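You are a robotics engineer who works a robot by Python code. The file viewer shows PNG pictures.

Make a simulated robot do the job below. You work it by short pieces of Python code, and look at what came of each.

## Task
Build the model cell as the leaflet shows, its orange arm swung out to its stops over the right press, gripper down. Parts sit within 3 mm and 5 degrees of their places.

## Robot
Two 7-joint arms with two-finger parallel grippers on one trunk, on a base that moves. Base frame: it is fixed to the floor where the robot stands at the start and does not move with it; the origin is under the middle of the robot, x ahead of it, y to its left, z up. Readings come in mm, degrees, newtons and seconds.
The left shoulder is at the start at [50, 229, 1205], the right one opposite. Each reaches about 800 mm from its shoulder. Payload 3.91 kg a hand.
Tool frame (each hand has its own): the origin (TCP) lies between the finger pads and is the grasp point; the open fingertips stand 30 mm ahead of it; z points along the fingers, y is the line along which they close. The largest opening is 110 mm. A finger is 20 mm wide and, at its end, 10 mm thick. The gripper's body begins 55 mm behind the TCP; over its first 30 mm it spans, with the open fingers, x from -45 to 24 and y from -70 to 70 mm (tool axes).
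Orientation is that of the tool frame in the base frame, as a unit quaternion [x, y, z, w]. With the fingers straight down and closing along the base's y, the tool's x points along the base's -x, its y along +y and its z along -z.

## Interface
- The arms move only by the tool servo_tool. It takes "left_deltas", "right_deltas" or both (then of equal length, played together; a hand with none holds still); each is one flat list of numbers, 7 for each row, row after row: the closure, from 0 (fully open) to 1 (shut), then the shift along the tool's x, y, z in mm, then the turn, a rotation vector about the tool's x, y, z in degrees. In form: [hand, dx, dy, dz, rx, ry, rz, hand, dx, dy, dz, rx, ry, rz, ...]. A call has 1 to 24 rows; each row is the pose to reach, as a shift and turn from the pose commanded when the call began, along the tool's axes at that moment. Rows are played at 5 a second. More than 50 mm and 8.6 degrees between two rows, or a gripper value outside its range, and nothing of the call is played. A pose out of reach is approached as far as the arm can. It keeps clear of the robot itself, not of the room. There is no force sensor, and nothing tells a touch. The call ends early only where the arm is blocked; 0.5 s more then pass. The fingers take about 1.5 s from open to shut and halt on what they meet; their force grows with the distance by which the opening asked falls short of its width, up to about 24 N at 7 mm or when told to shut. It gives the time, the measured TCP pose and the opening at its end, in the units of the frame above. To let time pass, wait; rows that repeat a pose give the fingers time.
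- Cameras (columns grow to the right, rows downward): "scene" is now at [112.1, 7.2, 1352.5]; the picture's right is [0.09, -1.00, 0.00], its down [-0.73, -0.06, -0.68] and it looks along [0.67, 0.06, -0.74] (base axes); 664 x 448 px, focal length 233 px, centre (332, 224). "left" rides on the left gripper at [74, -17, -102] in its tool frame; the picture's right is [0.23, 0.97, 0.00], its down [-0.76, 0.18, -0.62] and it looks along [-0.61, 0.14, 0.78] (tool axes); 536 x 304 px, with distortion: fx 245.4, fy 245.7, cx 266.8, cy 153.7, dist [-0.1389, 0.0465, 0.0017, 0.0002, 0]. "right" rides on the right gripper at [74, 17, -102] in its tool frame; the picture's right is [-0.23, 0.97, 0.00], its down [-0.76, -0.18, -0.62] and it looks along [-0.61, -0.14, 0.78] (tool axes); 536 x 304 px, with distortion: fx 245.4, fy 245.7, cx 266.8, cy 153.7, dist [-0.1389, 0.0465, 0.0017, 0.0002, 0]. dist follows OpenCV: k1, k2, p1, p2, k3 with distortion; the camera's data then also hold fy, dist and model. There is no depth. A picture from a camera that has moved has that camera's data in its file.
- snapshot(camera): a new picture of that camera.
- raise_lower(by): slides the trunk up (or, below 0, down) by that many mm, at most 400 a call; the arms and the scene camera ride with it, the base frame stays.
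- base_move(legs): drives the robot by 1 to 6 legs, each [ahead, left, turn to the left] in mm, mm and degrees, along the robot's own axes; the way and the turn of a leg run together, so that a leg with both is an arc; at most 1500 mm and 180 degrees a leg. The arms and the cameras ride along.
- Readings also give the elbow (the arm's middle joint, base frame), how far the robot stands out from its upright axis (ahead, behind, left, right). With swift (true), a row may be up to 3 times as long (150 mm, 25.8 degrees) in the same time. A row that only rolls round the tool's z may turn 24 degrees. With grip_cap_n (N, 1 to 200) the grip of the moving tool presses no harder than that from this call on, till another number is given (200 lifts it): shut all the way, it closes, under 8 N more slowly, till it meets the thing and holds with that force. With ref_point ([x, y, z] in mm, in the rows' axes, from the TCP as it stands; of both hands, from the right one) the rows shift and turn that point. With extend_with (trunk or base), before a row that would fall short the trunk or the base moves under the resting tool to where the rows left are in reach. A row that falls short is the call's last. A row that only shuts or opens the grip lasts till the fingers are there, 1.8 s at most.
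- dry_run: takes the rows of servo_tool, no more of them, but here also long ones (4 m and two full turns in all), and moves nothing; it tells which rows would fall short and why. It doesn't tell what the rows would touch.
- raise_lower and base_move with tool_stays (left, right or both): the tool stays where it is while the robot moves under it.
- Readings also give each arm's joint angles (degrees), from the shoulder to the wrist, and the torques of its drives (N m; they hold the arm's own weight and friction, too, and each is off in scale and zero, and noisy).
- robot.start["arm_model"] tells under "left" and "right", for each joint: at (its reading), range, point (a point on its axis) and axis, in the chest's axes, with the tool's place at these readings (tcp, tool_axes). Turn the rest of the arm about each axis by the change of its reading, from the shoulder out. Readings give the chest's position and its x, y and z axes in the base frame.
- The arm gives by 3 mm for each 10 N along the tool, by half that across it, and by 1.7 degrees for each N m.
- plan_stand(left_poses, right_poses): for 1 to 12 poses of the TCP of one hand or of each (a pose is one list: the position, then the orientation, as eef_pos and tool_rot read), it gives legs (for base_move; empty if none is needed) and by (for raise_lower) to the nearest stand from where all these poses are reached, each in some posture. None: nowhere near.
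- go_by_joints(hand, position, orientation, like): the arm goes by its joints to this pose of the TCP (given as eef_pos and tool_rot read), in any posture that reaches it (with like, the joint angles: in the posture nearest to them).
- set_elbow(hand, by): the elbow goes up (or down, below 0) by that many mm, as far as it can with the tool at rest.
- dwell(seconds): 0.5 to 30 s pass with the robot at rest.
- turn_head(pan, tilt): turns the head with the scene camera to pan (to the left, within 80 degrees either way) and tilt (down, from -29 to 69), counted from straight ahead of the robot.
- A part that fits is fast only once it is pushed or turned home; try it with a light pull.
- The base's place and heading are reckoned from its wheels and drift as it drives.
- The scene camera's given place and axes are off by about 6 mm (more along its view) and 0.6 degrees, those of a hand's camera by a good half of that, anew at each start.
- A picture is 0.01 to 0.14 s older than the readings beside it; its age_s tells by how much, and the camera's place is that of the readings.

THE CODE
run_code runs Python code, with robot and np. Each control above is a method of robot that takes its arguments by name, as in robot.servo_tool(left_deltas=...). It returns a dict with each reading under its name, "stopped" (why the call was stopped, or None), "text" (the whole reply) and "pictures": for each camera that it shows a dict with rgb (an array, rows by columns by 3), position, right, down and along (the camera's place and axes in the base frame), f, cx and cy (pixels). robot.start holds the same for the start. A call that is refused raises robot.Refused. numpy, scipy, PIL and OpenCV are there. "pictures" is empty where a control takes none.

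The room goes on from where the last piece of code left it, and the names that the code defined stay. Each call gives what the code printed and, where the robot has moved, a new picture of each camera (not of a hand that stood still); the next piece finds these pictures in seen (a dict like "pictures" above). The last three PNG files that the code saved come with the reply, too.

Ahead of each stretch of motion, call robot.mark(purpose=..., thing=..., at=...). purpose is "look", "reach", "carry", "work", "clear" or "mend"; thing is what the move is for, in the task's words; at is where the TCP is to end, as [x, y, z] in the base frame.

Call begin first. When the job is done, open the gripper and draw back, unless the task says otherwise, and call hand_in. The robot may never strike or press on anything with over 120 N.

Request:
begin()

```text
The code runs in /workdir/runs/start0.
clock: 0.0
left_eef_pos: [403.9, 103.0, 1131.7]
left_tool_rot: [0.0, 1.0, -0.001, 0.0]
left_width: 109.7
left_joint angles: [103.7, 33.7, -84.4, 107.4, -75.0, 98.9, -104.5]
left_joint torques: [14.89, -0.65, 4.97, 0.24, 0.09, -0.09, -0.04]
left_elbow: [308.7, 385.4, 1268.0]
right_eef_pos: [366.3, -198.6, 1166.3]
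right_tool_rot: [0.0, 1.0, 0.001, 0.0]
right_width: 109.9
right_joint angles: [92.6, 48.3, -62.4, 117.1, -73.9, 115.2, -107.2]
right_joint torques: [10.54, -1.12, 5.63, -0.61, 0.06, 0.09, 0.1]
right_elbow: [268.9, -447.3, 1224.0]
trunk travel left (down, up): [-425.0, 78.0]
robot x, y, heading: [-2.0, 0.7, -0.2]
stands out: [449.0, 295.0, 444.0, 517.0]
chest position: [0.8, 0.9, 1204.8]
chest axes: [[1.0, 0.0, 0.0], [0.0, 1.0, 0.0], [0.0, 0.0, 1.0]]
head pan, tilt: [5.0, 47.5]
at 0 s; pictures: scene, right, left
```

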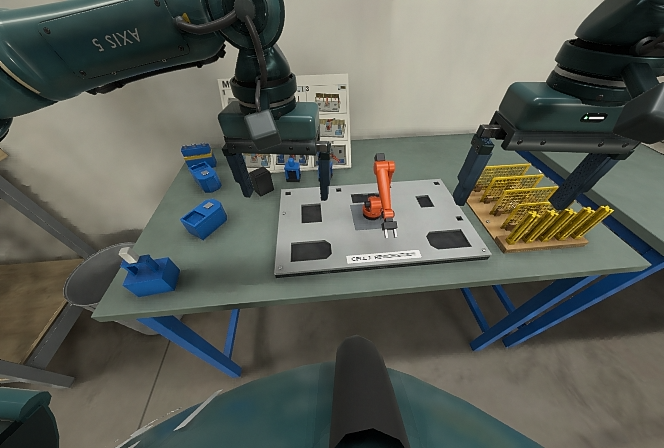

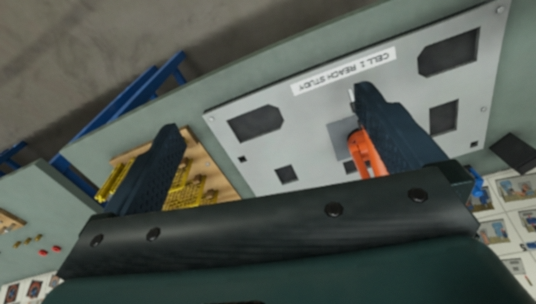

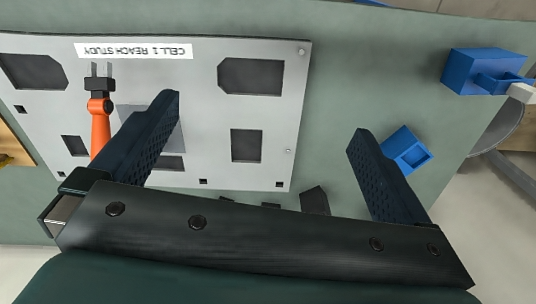

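```python
from PIL import Image
import cv2, os
print(robot.start.keys())
print(robot.start['text'] if 'text' in robot.start else '')
P=robot.start['pictures']
for k,v in P.items():
    print(k,{a:(b if a!='rgb' else b.shape) for a,b in v.items()})
def crop(pic,box,s,name):
    im=Image.fromarray(pic['rgb'] if isinstance(pic,dict) else pic).crop(box)
    im=im.resize((int(im.width*s),int(im.height*s)),Image.BICUBIC); im.save(name)
crop(P['scene'],(200,60,380,200),6,'a.png')
crop(P['scene'],(90,130,380,330),4,'b.png')
crop(P['scene'],(340,130,660,300),4,'c.png')
print(robot.start['arm_model'])
```

```text
dict_keys(['stopped', 'text', 'clock', 'left_eef_pos', 'left_tool_rot', 'left_width', 'left_joint angles', 'left_joint torques', 'left_elbow', 'right_eef_pos', 'right_tool_rot', 'right_width', 'right_joint angles', 'right_joint torques', 'right_elbow', 'trunk travel left (down, up)', 'robot x, y, heading', 'stands out', 'chest position', 'chest axes', 'head pan, tilt', 'pictures', 'arm_model'])
clock: 0.0
left_eef_pos: [403.9, 103.0, 1131.7]
left_tool_rot: [0.0, 1.0, -0.001, 0.0]
left_width: 109.7
left_joint angles: [103.7, 33.7, -84.4, 107.4, -75.0, 98.9, -104.5]
left_joint torques: [14.89, -0.65, 4.97, 0.24, 0.09, -0.09, -0.04]
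left_elbow: [308.7, 385.4, 1268.0]
right_eef_pos: [366.3, -198.6, 1166.3]
right_tool_rot: [0.0, 1.0, 0.001, 0.0]
right_width: 109.9
right_joint angles: [92.6, 48.3, -62.4, 117.1, -73.9, 115.2, -107.2]
right_joint torques: [10.54, -1.12, 5.63, -0.61, 0.06, 0.09, 0.1]
right_elbow: [268.9, -447.3, 1224.0]
trunk travel left (down, up): [-425.0, 78.0]
robot x, y, heading: [-2.0, 0.7, -0.2]
stands out: [449.0, 295.0, 444.0, 517.0]
chest position: [0.8, 0.9, 1204.8]
chest axes: [[1.0, 0.0, 0.0], [0.0, 1.0, 0.0], [0.0, 0.0, 1.0]]
head pan, tilt: [5.0, 47.5]
scene {'position': array([ 112.1,    7.2, 1352.5]), 'right': array([ 0.0867, -0.9962,  0.    ]), 'down': array([-0.7343, -0.0639, -0.6758]), 'along': array([ 0.6732,  0.0586, -0.7371]), 'f': 233.0, 'cx': 332.0, 'cy': 224.0, 'age_s': 0.108, 'rgb': (448, 664, 3)}
right {'position': array([ 293. , -180.4, 1268.7]), 'right': array([0.2265, 0.974 , 0.0024]), 'down': array([ 0.7619, -0.1787,  0.6226]), 'along': array([ 0.6069, -0.1392, -0.7825]), 'f': 245.4, 'cx': 266.8, 'cy': 153.7, 'fy': 245.7, 'dist': array([-0.1389,  0.0465,  0.0017,  0.0002,  0.    ]), 'model': 'radial', 'age_s': 0.122, 'rgb': (304, 536, 3)}
left {'position': array([ 330.6,   86.1, 1233.8]), 'right': array([-0.2285,  0.9736, -0.0014]), 'down': array([0.7613, 0.1796, 0.6231]), 'along': array([ 0.6068,  0.1413, -0.7822]), 'f': 245.4, 'cx': 266.8, 'cy': 153.7, 'fy': 245.7, 'dist': array([-0.1389,  0.0465,  0.0017,  0.0002,  0.    ]), 'model': 'radial', 'age_s': 0.137, 'rgb': (304, 536, 3)}
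{'left': {'at': [103.67, 33.65, -84.4, 107.41, -75.04, 98.95, -104.46], 'range': [[-66.0, 170.0], [-23.0, 147.0], [-147.0, 147.0], [2.0, 144.0], [-164.0, 164.0], [-115.0, 115.0], [-172.0, 172.0]], 'point': [[50.0, 164.6, 0.0], [50.0, 229.0, 0.0], [125.2, 280.5, 18.3], [311.0, 384.2, 65.5], [353.2, 298.0, 85.6], [403.7, 103.0, 117.4], [403.7, 102.9, 62.4]], 'axis': [[0.0, -1.0, 0.0], [-0.2363, 0.0, 0.9717], [-0.8088, -0.5542, -0.1967], [0.2878, -0.0813, -0.9542], [-0.2474, 0.9563, -0.1561], [0.9681, 0.2505, 0.0001], [-0.0002, 0.0005, 1.0]], 'slides': [False, False, False, False, False, False, False], 'tcp': [403.7, 102.9, -72.6], 'tool_axes': [[-1.0, -0.0008, -0.0002], [-0.0008, 1.0, -0.0005], [0.0002, -0.0005, -1.0]]}, 'right': {'at': [92.58, 48.35, -62.35, 117.06, -73.91, 115.16, -107.25], 'range': [[-66.0, 170.0], [-23.0, 147.0], [-147.0, 147.0], [2.0, 144.0], [-164.0, 164.0], [-115.0, 115.0], [-172.0, 172.0]], 'point': [[50.0, -164.6, 0.0], [50.0, -229.0, 0.0], [111.7, -298.5, 2.8], [268.6, -448.9, 19.1], [312.0, -373.8, 65.0], [366.8, -197.6, 151.9], [366.8, -197.5, 96.9]], 'axis': [[0.0, -1.0, 0.0], [0.0449, 0.0, -0.999], [0.6639, -0.7472, 0.0299], [-0.3862, -0.3084, 0.8694], [0.2683, 0.8642, 0.4257], [-0.955, 0.2966, -0.0002], [0.0004, 0.0005, -1.0]], 'slides': [False, False, False, False, False, False, False], 'tcp': [366.8, -197.5, -38.1], 'tool_axes': [[-1.0, 0.0001, -0.0004], [0.0001, 1.0, 0.0005], [0.0004, 0.0005, -1.0]]}}
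at 0 s; pictures: a.png, b.png, c.png
```

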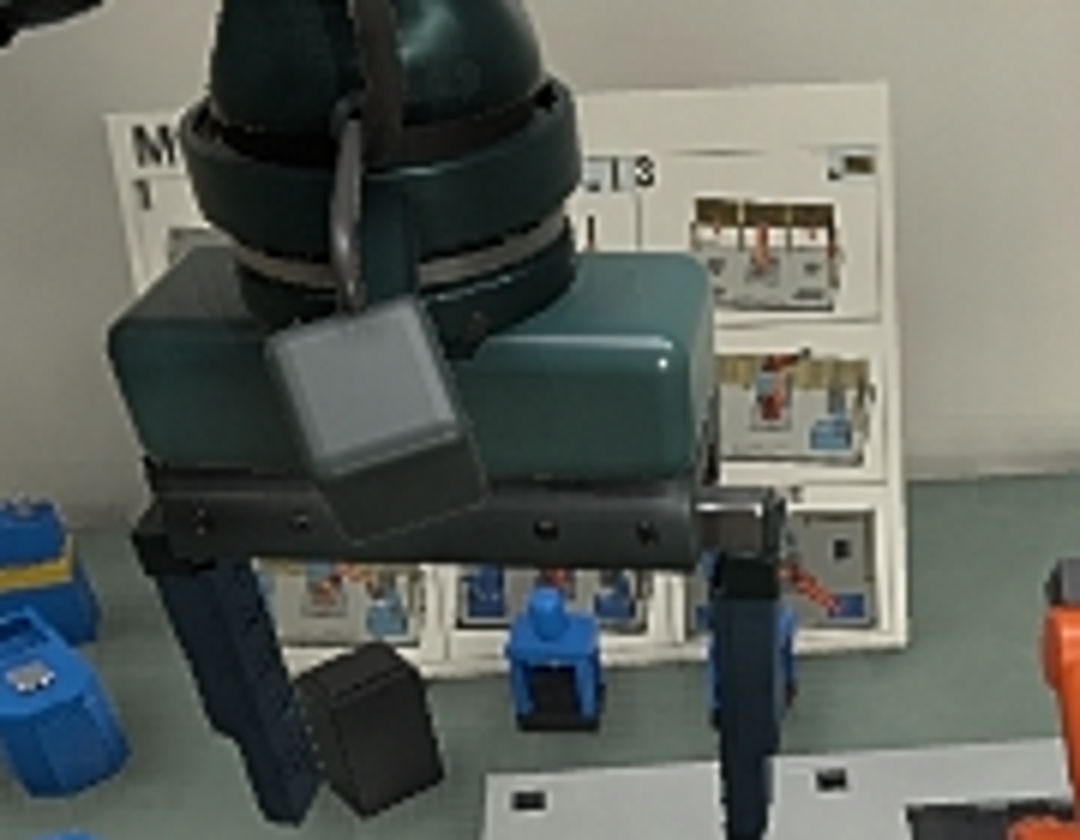

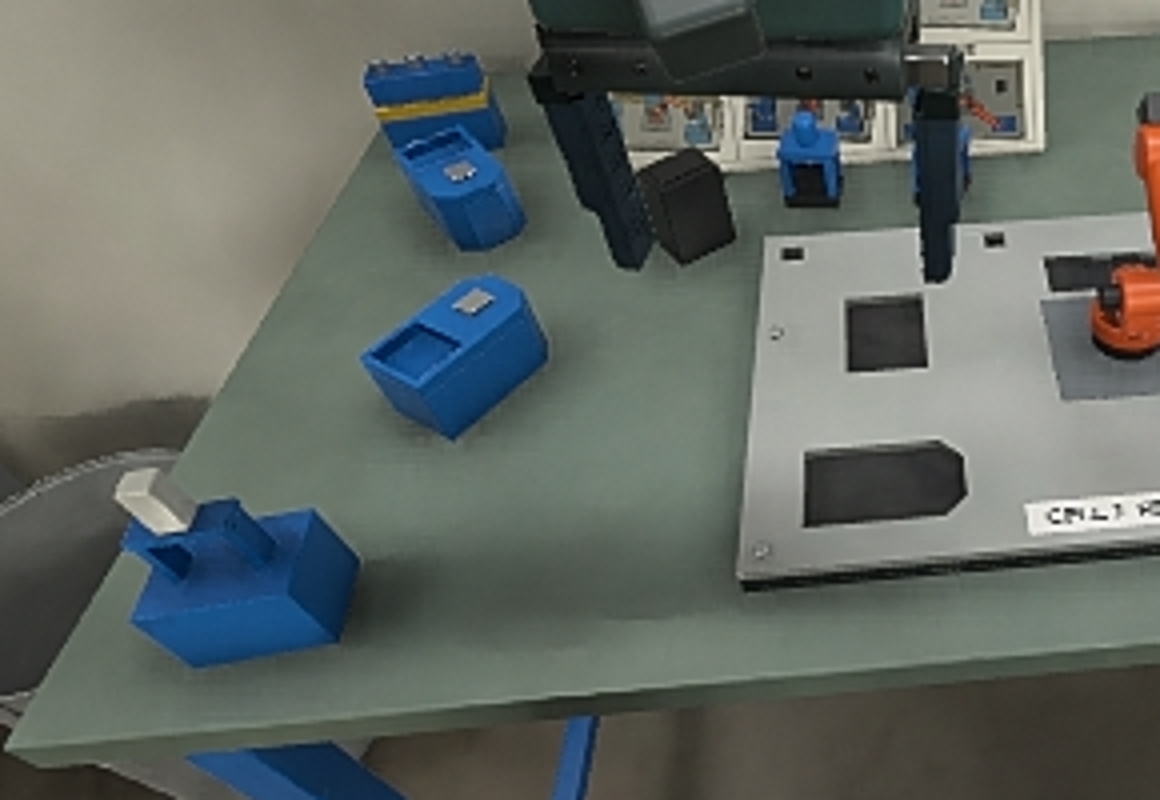

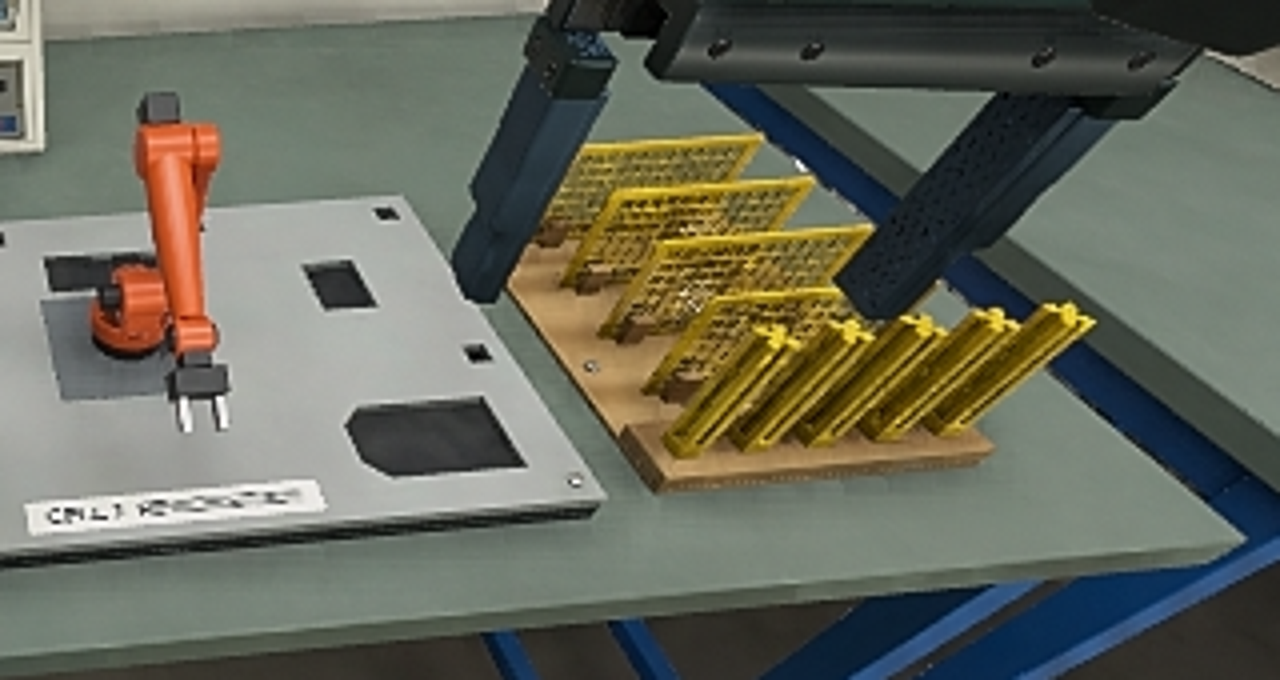

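```python
from scipy.spatial.transform import Rotation as Rot
def ray(p,u,v):
    if 'dist' in p and p.get('dist') is not None:
        K=np.array([[p['f'],0,p['cx']],[0,p['fy'],p['cy']],[0,0,1]])
        x,y=cv2.undistortPointsIter(np.array([[[u,v]]],float),K,np.array(p['dist'],float),None,None,(3,100,1e-9))[0,0]
    else:
        x,y=(u-p['cx'])/p['f'],(v-p['cy'])/p['f']
    d=np.array(p['along'])+x*np.array(p['right'])+y*np.array(p['down'])
    return np.array(p['position'],float),d/np.linalg.norm(d)
def onz(p,u,v,z):
    o,d=ray(p,u,v); return o+d*(z-o[2])/d[2]
def proj(p,X):
    X=np.atleast_2d(np.array(X,float))-np.array(p['position'])
    x=X@p['right'];y=X@p['down'];z=X@p['along']
    x=x/z;y=y/z
    if 'dist' in p and p.get('dist') is not None:
        k1,k2,p1,p2,k3=p['dist'];r2=x*x+y*y
        s=1+k1*r2+k2*r2*r2
        x,y=x*s+2*p1*x*y+p2*(r2+2*x*x), y*s+p1*(r2+2*y*y)+2*p2*x*y
        return np.c_[x*p['f']+p['cx'],y*p['fy']+p['cy']]
    return np.c_[x*p['f']+p['cx'],y*p['f']+p['cy']]
def tri(*obs):
    A=np.zeros((3,3));b=np.zeros(3);rs=[]
    for p,u,v in obs:
        o,d=ray(p,u,v);M=np.eye(3)-np.outer(d,d);A+=M;b+=M@o;rs.append((o,M))
    X=np.linalg.solve(A,b)
    return X.round(1),[round(float(np.linalg.norm(M@(X-o))),1) for o,M in rs]
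np.set_printoptions(suppress=True,precision=2,linewidth=160)
S0,L0,R0=P['scene'],P['left'],P['right']
print(tri((S0,275,273.5),(L0,311,41),(R0,511,-3)))
print(tri((S0,281,189.5),(L0,289,192)))
print(tri((S0,491.5,254),(R0,203,114)))
print(tri((S0,280,268),(L0,301,52),(R0,500,10)))
print(tri((S0,288,193.5),(L0,279,185),(R0,474,144)))
print(tri((S0,459.5,218),(L0,20,109),(R0,242,159)))
crop(L0,(0,0,536,304),2.5,'a.png');crop(R0,(0,0,536,304),2.5,'b.png')
```

```text
(array([396.2, 170.4, 860.4]), [6.1, 4.9, 4.2])
(array([777.4, 253.1, 798.4]), [3.4, 3.4])
(array([ 463.6, -334.5,  903.3]), [4.5, 4.5])
(array([412.4, 161.4, 861.2]), [6.6, 7.4, 4.1])
(array([679.6, 196.9, 870.6]), [5.5, 6.7, 1.5])
(array([ 608.7, -310.7,  869.7]), [6.8, 4.9, 5.4])
at 0 s; pictures: a.png, b.png
```

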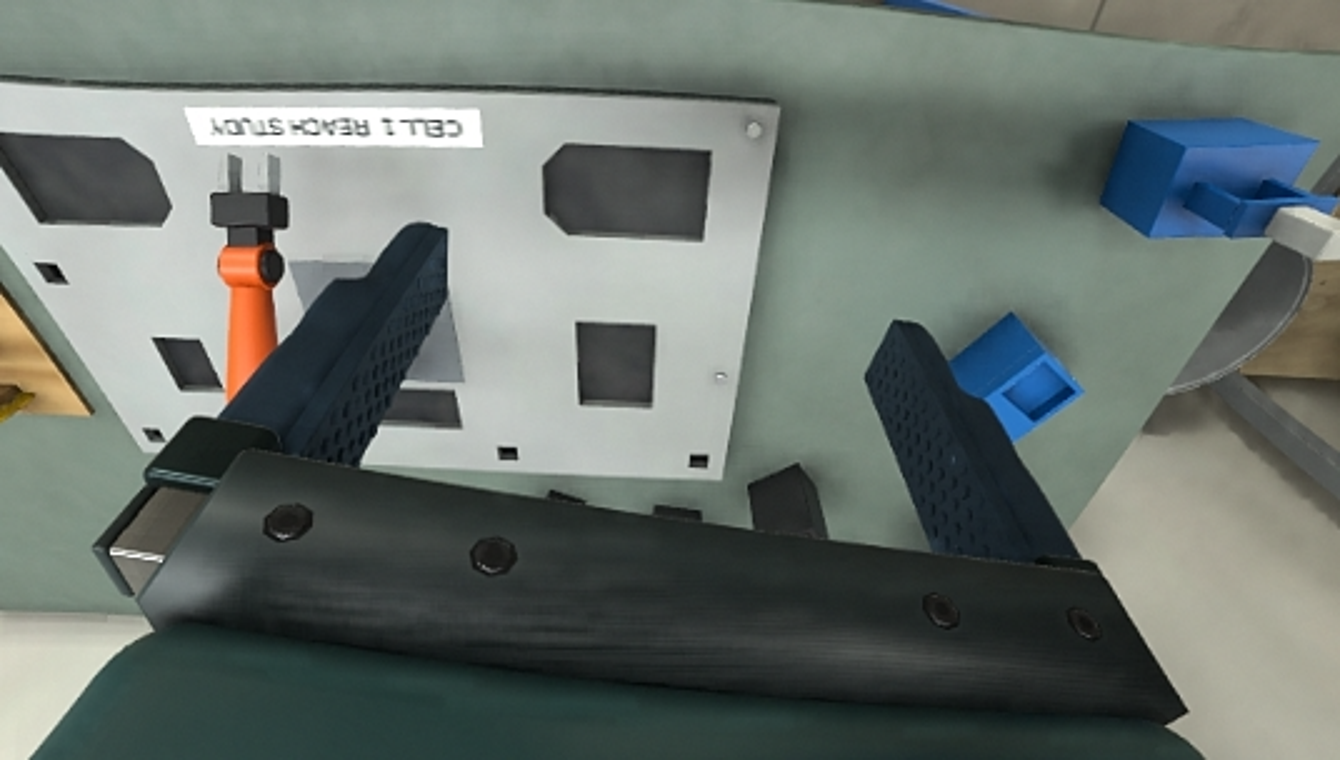

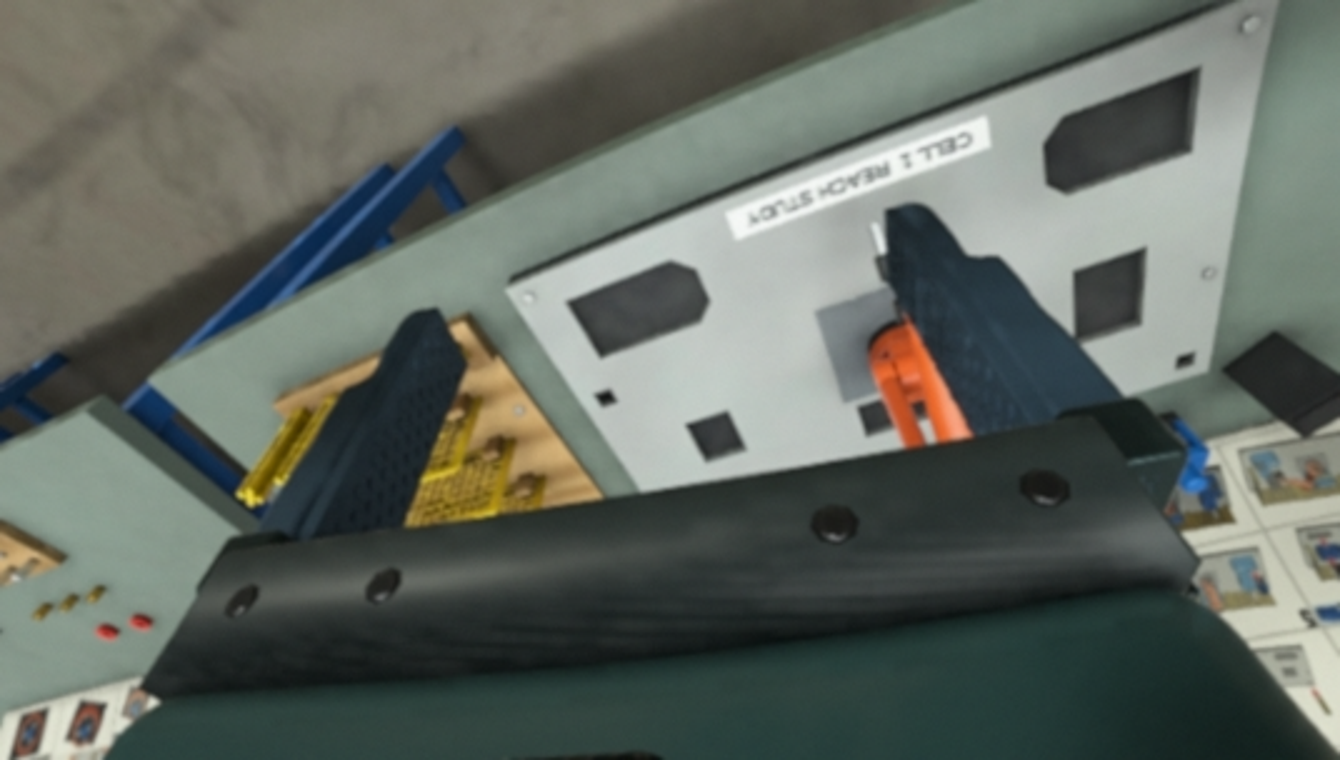

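```python
for n,(u,v) in dict(leafBR=(351,168),leafBL=(232,174),tFL=(92,317),tFR=(650,266),tRL=(187,160),tR=(480,134),cab=(262,193),pr1=(293,180),pr2=(325,178),base1=(204,238),base2=(207,192),big=(150,292),shear=(203,166),postL=(511,244),postR=(578,238),arm=(372,216)).items():
    print(n,onz(S0,u,v,850))
for n,(u,v) in dict(TR=(348,74),TL=(217.5,79)).items():
    o,d=ray(S0,u,v)
    for x in (820,860,900,940): print(n,o+d*(x-o[0])/d[0])
```

```text
leafBR [861.25   0.84 850.  ]
leafBL [785.6  431.44 850.  ]
tFL [257.24 535.84 850.  ]
tFR [ 497.74 -760.69  850.  ]
tRL [860.14 641.49 850.  ]
tR [1180.2  -572.81  850.  ]
cab [690.43 291.68 850.  ]
pr1 [769.5  202.94 850.  ]
pr2 [790.97  91.39 850.  ]
base1 [487.79 396.19 850.  ]
base2 [679.53 476.58 850.  ]
big [322.48 447.19 850.  ]
shear [825.81 560.2  850.  ]
postL [ 539.82 -442.91  850.  ]
postR [ 577.71 -637.01  850.  ]
arm [614.18 -70.39 850.  ]
TR [ 820.     26.45 1166.88]
TR [ 860.     27.54 1156.39]
TR [ 900.     28.63 1145.9 ]
TR [ 940.     29.72 1135.42]
TL [ 820.    389.88 1146.46]
TL [ 860.    411.5  1134.82]
TL [ 900.    433.12 1123.18]
TL [ 940.    454.75 1111.54]
at 0 s; pictures: none, as the robot has not moved
```

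```python
from scipy.spatial.transform import Slerp
ST={}
def upd(r):
    for k,v in r.items():
        if k not in('pictures','text'): ST[k]=v
    return r
upd(robot.start)
def meas(h): return np.array(ST[h+'_eef_pos'],float),Rot.from_quat(ST[h+'_tool_rot'])
CMD={h:meas(h) for h in('left','right')}
GR={'left':0.0,'right':0.0}
def sync(*hs):
    for h in hs or('left','right'): CMD[h]=meas(h)
CAMP={'left':np.array([74,-17,-102.]),'right':np.array([74,17,-102.])}
CAMR={}
for h,p in(('left',L0),('right',R0)):
    Rc=np.c_[p['right'],p['down'],p['along']]
    CAMR[h]=meas(h)[1].inv()*Rot.from_matrix(Rc)
    CAMP[h]=meas(h)[1].inv().apply(p['position']-meas(h)[0])
print(CAMP)
def path(h,wps,step=40,astep=7.5,start=None,g0=None,ease=True):
    """wps: list of (pos,Rot,grip); polyline with eased ends -> list of (pos,Rot,grip)"""
    p0,r0=start or CMD[h]; g=GR[h] if g0 is None else g0
    Ps=[np.array(p0,float)];Rs=[r0];Gs=[g];T=[0]
    for p,r,gg in wps:
        p=np.array(p,float); r=r if r is not None else Rs[-1]; gg=Gs[-1] if gg is None else gg
        c=max(np.linalg.norm(p-Ps[-1])/step,np.degrees((Rs[-1].inv()*r).magnitude())/astep,1e-3)
        Ps.append(p);Rs.append(r);Gs.append(gg);T.append(T[-1]+c)
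    L=T[-1]
    if ease and L>2:
        n=int(np.ceil(L+1.0)); w=np.ones(n); w[0]=w[-1]=0.5
    else:
        n=int(np.ceil(L-1e-6)); w=np.ones(max(n,1))
    ts=np.cumsum(w)/w.sum()*L; ts[-1]=L
    sl=Slerp(T,Rot.concatenate(Rs));Ps=np.array(Ps)
    return [(np.array([np.interp(t,T,Ps[:,i]) for i in range(3)]),sl(min(t,L)),float(np.interp(t,T,Gs))) for t in ts]
def rows(h,pl,start=None):
    p0,r0=start or CMD[h];out=[]
    for p,r,g in pl:
        out+= [float(np.clip(g,0,1))]+list(map(float,r0.inv().apply(p-p0)))+list(map(float,np.degrees((r0.inv()*r).as_rotvec())))
    return out
LAST={}
def play(pls,show=True,**kw):
    n=max(len(v) for v in pls.values())
    pls={h:list(v)+[v[-1]]*(n-len(v)) for h,v in pls.items()}
    for i in range(0,n,24):
        a={h+'_deltas':rows(h,v[i:i+24]) for h,v in pls.items()}
        r=upd(robot.servo_tool(**a,**kw)); LAST.update(r['pictures'])
        for h,v in pls.items():
            e=v[i:i+24][-1]; CMD[h]=(e[0],e[1]);GR[h]=e[2]
        if r['stopped']:
            print('STOPPED',r['stopped']);print(r['text']); sync(*pls); return r
    if show:
        for h in pls:
            p,q=meas(h);print(h,'at',p,'err',(p-CMD[h][0]).round(1),'ang',round(np.degrees((CMD[h][1].inv()*q).magnitude()),2),'w',ST[h+'_width'],'j',ST[h+'_joint angles'],'t',ST['clock'])
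    return r
def go(h,wps,step=40,astep=7.5,**kw): return play({h:path(h,wps,step,astep)},**kw)
def dry(h,wps):
    r=robot.dry_run(**{h+'_deltas':rows(h,[(np.array(p,float),q,GR[h] if g is None else g) for p,q,g in wps])});print(r['text'])
def campose(h,c,yaw,pitch):
    # camera at c, optical axis yaw/pitch(down), picture upside down
    y,pt=np.radians([yaw,pitch])
    al=np.array([np.cos(y)*np.cos(pt),np.sin(y)*np.cos(pt),-np.sin(pt)])
    ri=np.array([-np.sin(y),np.cos(y),0]);dn=np.cross(al,ri)
    R=Rot.from_matrix(np.c_[ri,dn,al])*CAMR[h].inv()
    return np.array(c)-R.apply(CAMP[h]),R
pA,rA=campose('left',(560,165,1140),10,14)
print(pA,rA.as_matrix())
dry('left',[(pA,rA,0)])
```

```text
{'left': array([  73.3 ,  -17.1 , -102.07]), 'right': array([  73.3 ,   18.4 , -102.36])}
[ 679.98  186.   1104.71] [[-0.8   0.01  0.6 ]
 [ 0.09  0.99  0.11]
 [-0.59  0.14 -0.79]]
every row is in reach
at 0 s; pictures: scene
```

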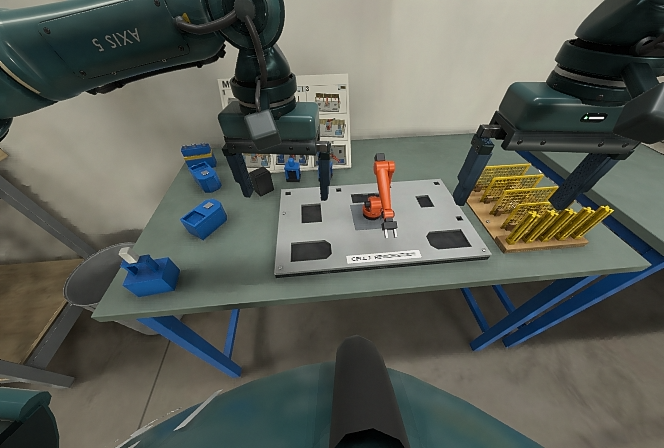

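```python
robot.mark(purpose='look',thing='leaflet',at=pA.tolist())
r=go('left',[(pA,rA,0)])
L1=robot.snapshot(camera='left')['pictures']['left']
def up(p,s,name,box=None):
    im=Image.fromarray(p['rgb'])
    if box: im=im.crop(box)
    im=im.rotate(180).resize((int(im.width*s),int(im.height*s)),Image.LANCZOS);im.save(name)
up(L1,3,'a.png')
```

```text
left at [ 679.9  187.4 1105.3] err [-0.1  1.4  0.6] ang 0.36 w 109.7 j [97.2, 27.5, -92.8, 70.1, -115.2, 70.9, -135.8] t 2.3
at 2 s; pictures: scene, left, a.png
```

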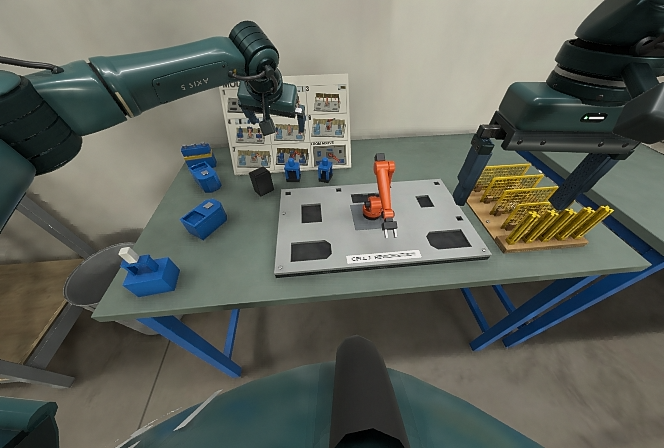

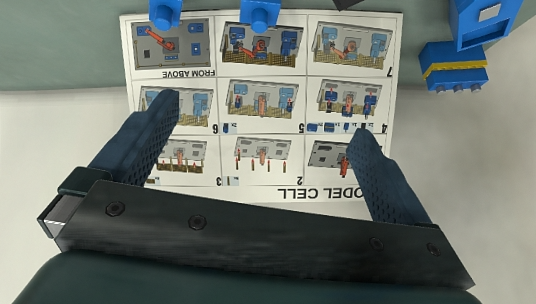

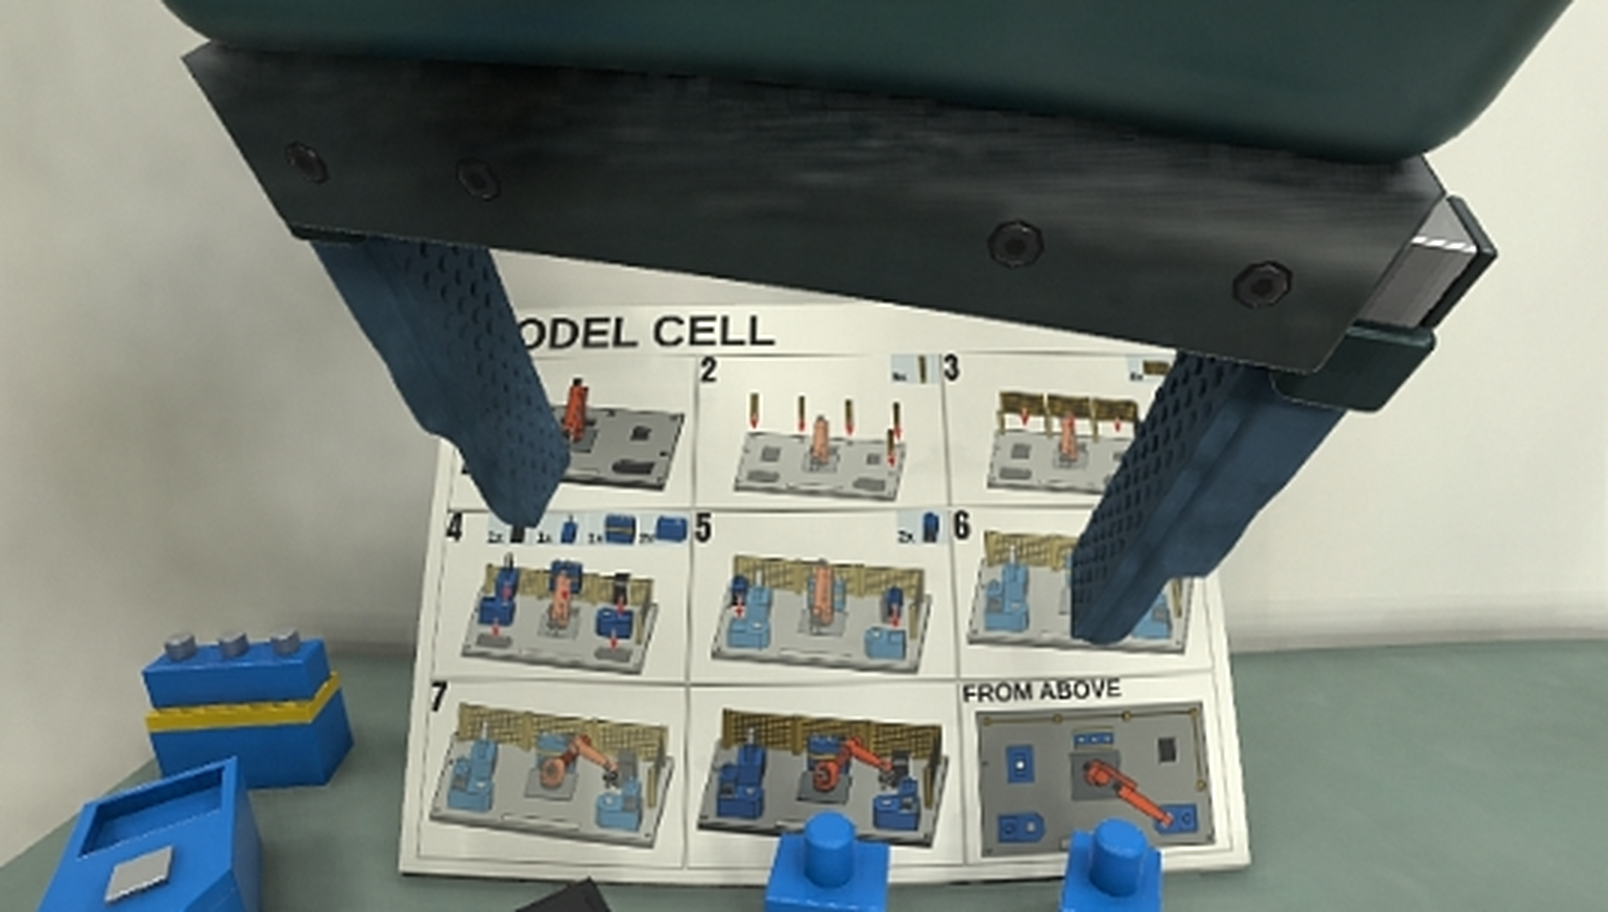

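```python
S1=seen['scene']
def inv3(x,y): return 536-x/3,304-y/3
print('BR',tri((S1,351,167.5),(L1,*inv3(1249,864))))
print('BL',tri((S1,234,174),(L1,*inv3(400,873))))
print('pr1top',tri((S1,291,160),(L1,*inv3(829,822))))
print('pr2top',tri((S1,326,159.5),(L1,*inv3(1118,828))))
up(L1,6,'a.png',(110,0,410,140))
crop(S1,(215,65,365,190),8,'b.png')
```

```text
BR (array([869.6,  -0.7, 852. ]), [4.7, 4.7])
BL (array([825. , 447.3, 820.2]), [1.4, 1.4])
pr1top (array([813.4, 207.1, 907. ]), [5.8, 5.8])
pr2top (array([809.5,  86.1, 919.7]), [5.4, 5.4])
at 2 s; pictures: a.png, b.png
```

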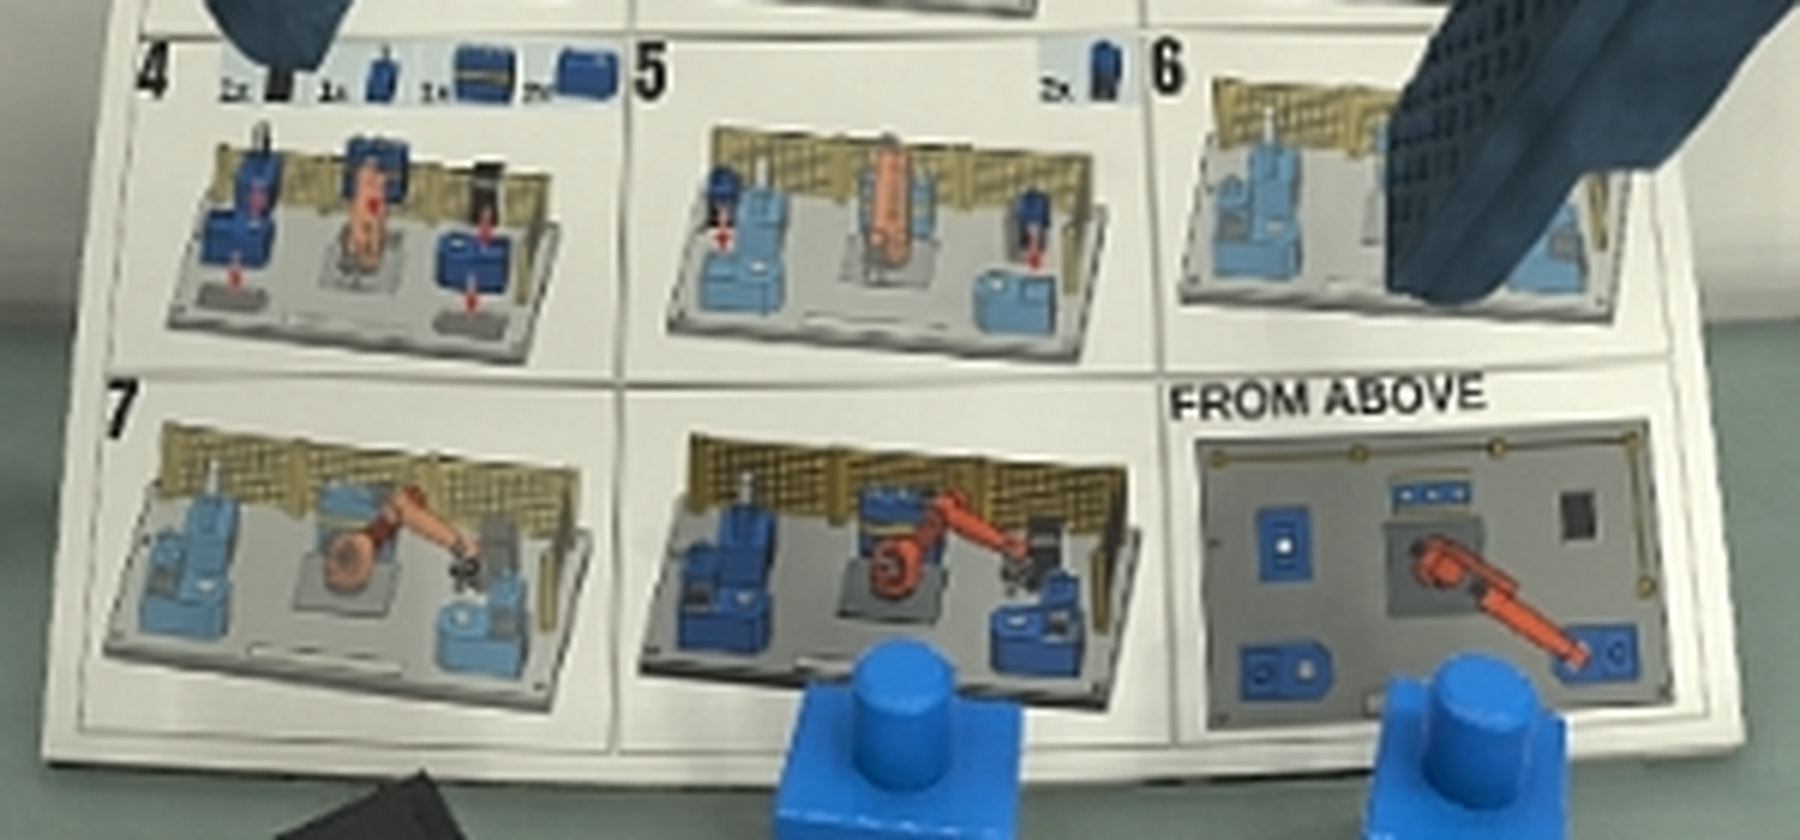

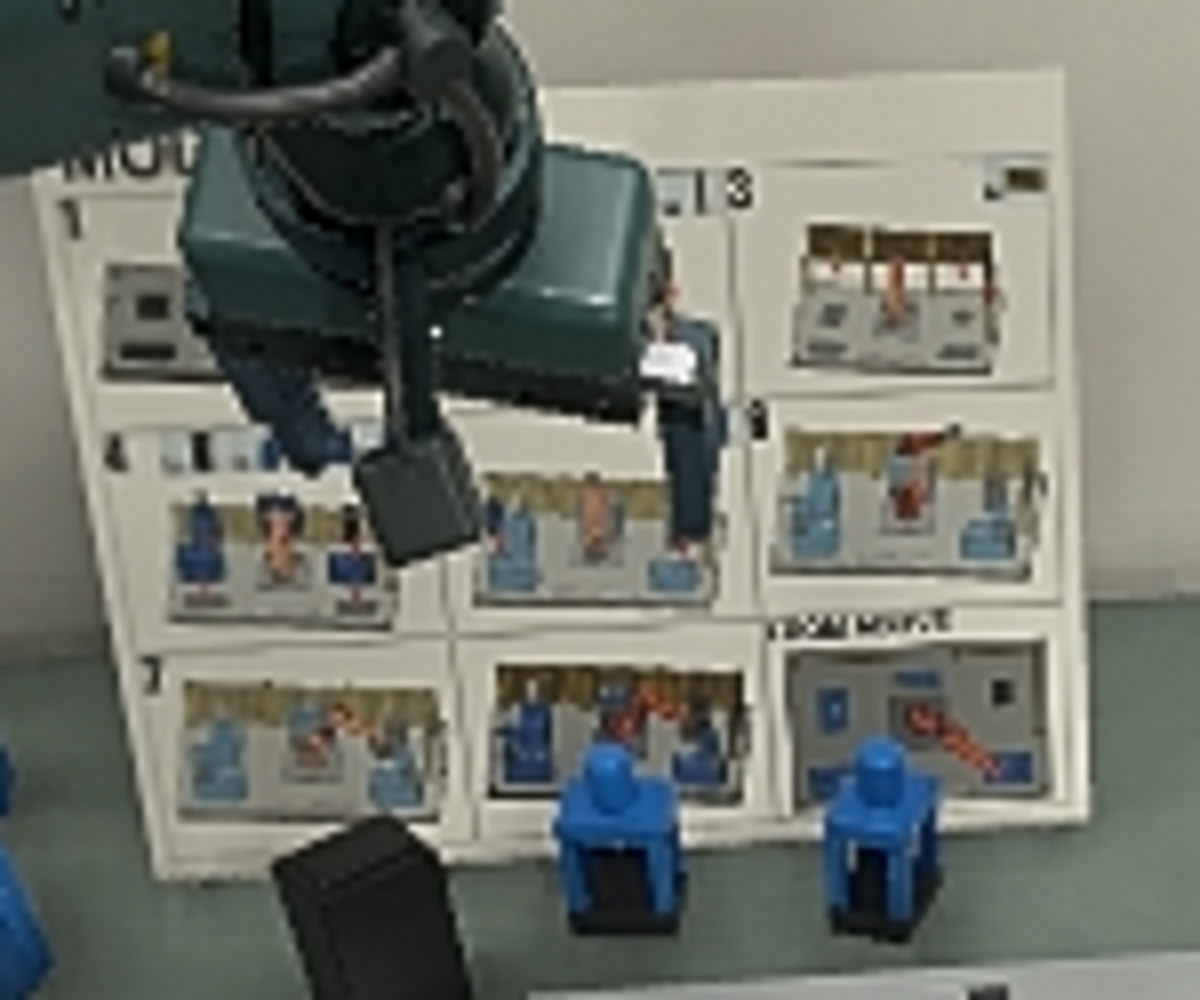

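```python
def sc8(x,y): return 215+x/8-.44,65+y/8-.44
def inv3(x,y): return 535.5-(x+.5)/3,303.5-(y+.5)/3
for n,a,b in (('2356',(741,398),(951,508)),('4578',(455,638),(690,683)),('5689',(762,618),(958,680)),('23top',(733,167),(941,354)),('BR',(1088,820),(1249,864)),('BL',(158,880),(400,873)),('4L',(103,432),(447,511))):
    print(n,tri((S1,*sc8(*a)),(L1,*inv3(*b))))
print(L1['position'])
```

```text
2356 (array([ 883.9,  156.2, 1032.4]), [0.0, 0.0])
4578 (array([943.5, 314.5, 887.3]), [5.4, 5.4])
5689 (array([866.8, 149.8, 949.6]), [3.9, 3.9])
23top (array([ 952.1,  164.3, 1095.6]), [1.5, 1.5])
BR (array([863.6,   1.3, 857.1]), [4.1, 4.1])
BL (array([827.2, 448.4, 816.2]), [1.1, 1.1])
4L (array([922.2, 453.2, 995.9]), [4.4, 4.4])
[ 560.   164.6 1140.1]
at 2 s; pictures: none, as the robot has not moved
```

```python
for z in (835,845,855):
    BR=onz(L1,*inv3(1249,864),z);BL=onz(L1,*inv3(400,873),z)
    e=(BL-BR);W=np.linalg.norm(e);e/=W
    print(z,BR,BL,W,np.degrees(np.arctan2(-e[0],e[1])))
    # left edge point: lies in the plane through BL with normal e
    for uv in((436,470),):
        o,d=ray(L1,*inv3(*uv));X=o+d*((BL-o)@e)/(d@e);print(' left edge',X)
    for uv in((1219,580),):
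        o,d=ray(L1,*inv3(*uv));X=o+d*((BR-o)@e)/(d@e);print(' right edge',X)
```

```text
835 [893.32 -15.04 835.  ] [810.99 430.53 835.  ] 453.11197765042465 10.46852335254961
 left edge [ 916.8   450.08 1027.62]
 right edge [967.03  -1.42 968.26]
845 [882.39  -9.15 845.  ] [802.76 421.81 845.  ] 438.26071650160713 10.468523352549612
 left edge [ 905.11  440.72 1031.31]
 right edge [953.69   4.02 973.89]
855 [871.47  -3.26 855.  ] [794.53 413.1  855.  ] 423.40945535278945 10.4685233525496
 left edge [ 893.41  431.37 1035.  ]
 right edge [940.35   9.46 979.53]
at 2 s; pictures: none, as the robot has not moved
```

```python
TH=10.5
RT=Rot.from_euler('z',TH,degrees=True)
def W(u,v,z): return RT.apply([u,v,z])
def UV(p): return RT.inv().apply(p)
robot.mark(purpose='look',thing='leaflet',at=W(790,-63,1105).tolist())
t0=ST['clock']
r=upd(robot.base_move(legs=[[134.5,-240,10.7]]));print(r['text']);sync()
```

```text
clock: 5.0
left_eef_pos: [794.9, 75.1, 1105.2]
left_tool_rot: [-0.063, 0.945, 0.095, 0.307]
left_width: 109.7
left_joint angles: [97.2, 27.4, -92.8, 70.1, -115.2, 70.9, -135.6]
left_joint torques: [19.7, 0.07, 4.92, 0.83, -0.62, -0.29, 0.03]
left_elbow: [422.4, 178.5, 1241.0]
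right_eef_pos: [557.3, -357.7, 1167.6]
right_tool_rot: [-0.091, 0.996, 0.0, 0.001]
right_width: 109.9
right_joint angles: [92.6, 48.4, -62.3, 117.1, -73.9, 115.2, -107.3]
right_joint torques: [10.58, -1.08, 5.94, -0.48, 0.04, 0.05, 0.12]
right_elbow: [507.0, -624.1, 1223.9]
trunk travel left (down, up): [-425.0, 78.0]
robot x, y, heading: [164.0, -229.5, 10.6]
stands out: [706.0, 295.0, 418.0, 517.0]
chest position: [160.8, -230.7, 1205.4]
chest axes: [[0.9831, 0.1831, 0.0005], [-0.183, 0.9831, -0.0003], [-0.0006, 0.0002, 1.0]]
head pan, tilt: [5.0, 47.5]
at 5 s; pictures: scene, right, left
```

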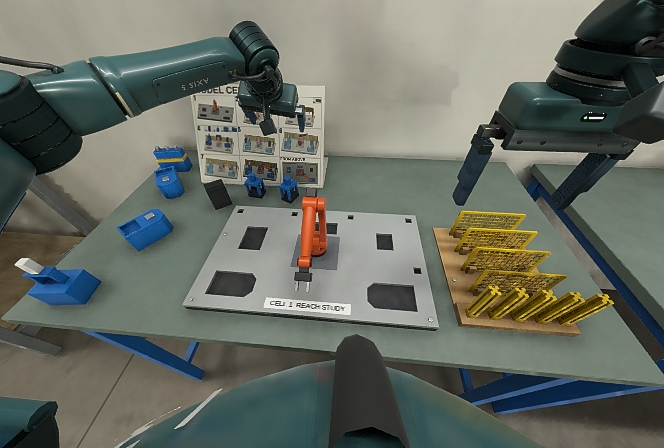

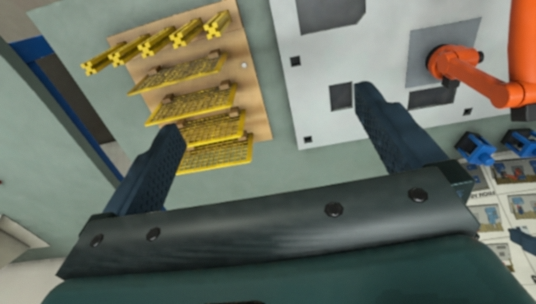

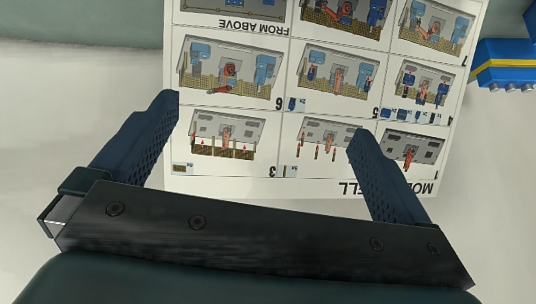

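```python
S2,L2,R2=seen['scene'],seen['left'],seen['right']
def avg(cam,n=4):
    ps=[robot.snapshot(camera=cam)['pictures'][cam] for i in range(n)]
    p=dict(ps[-1]);p['rgb']=np.mean([q['rgb'].astype(float) for q in ps],0).round().astype(np.uint8);return p
L2=avg('left');R2=avg('right');S2=avg('scene')
up(L2,9,'a.png',(160,0,320,200))
up(L2,9,'b.png',(280,0,490,200))
crop(S2,(270,180,360,310),9,'c.png')
```

```text
at 5 s; pictures: a.png, b.png, c.png
```

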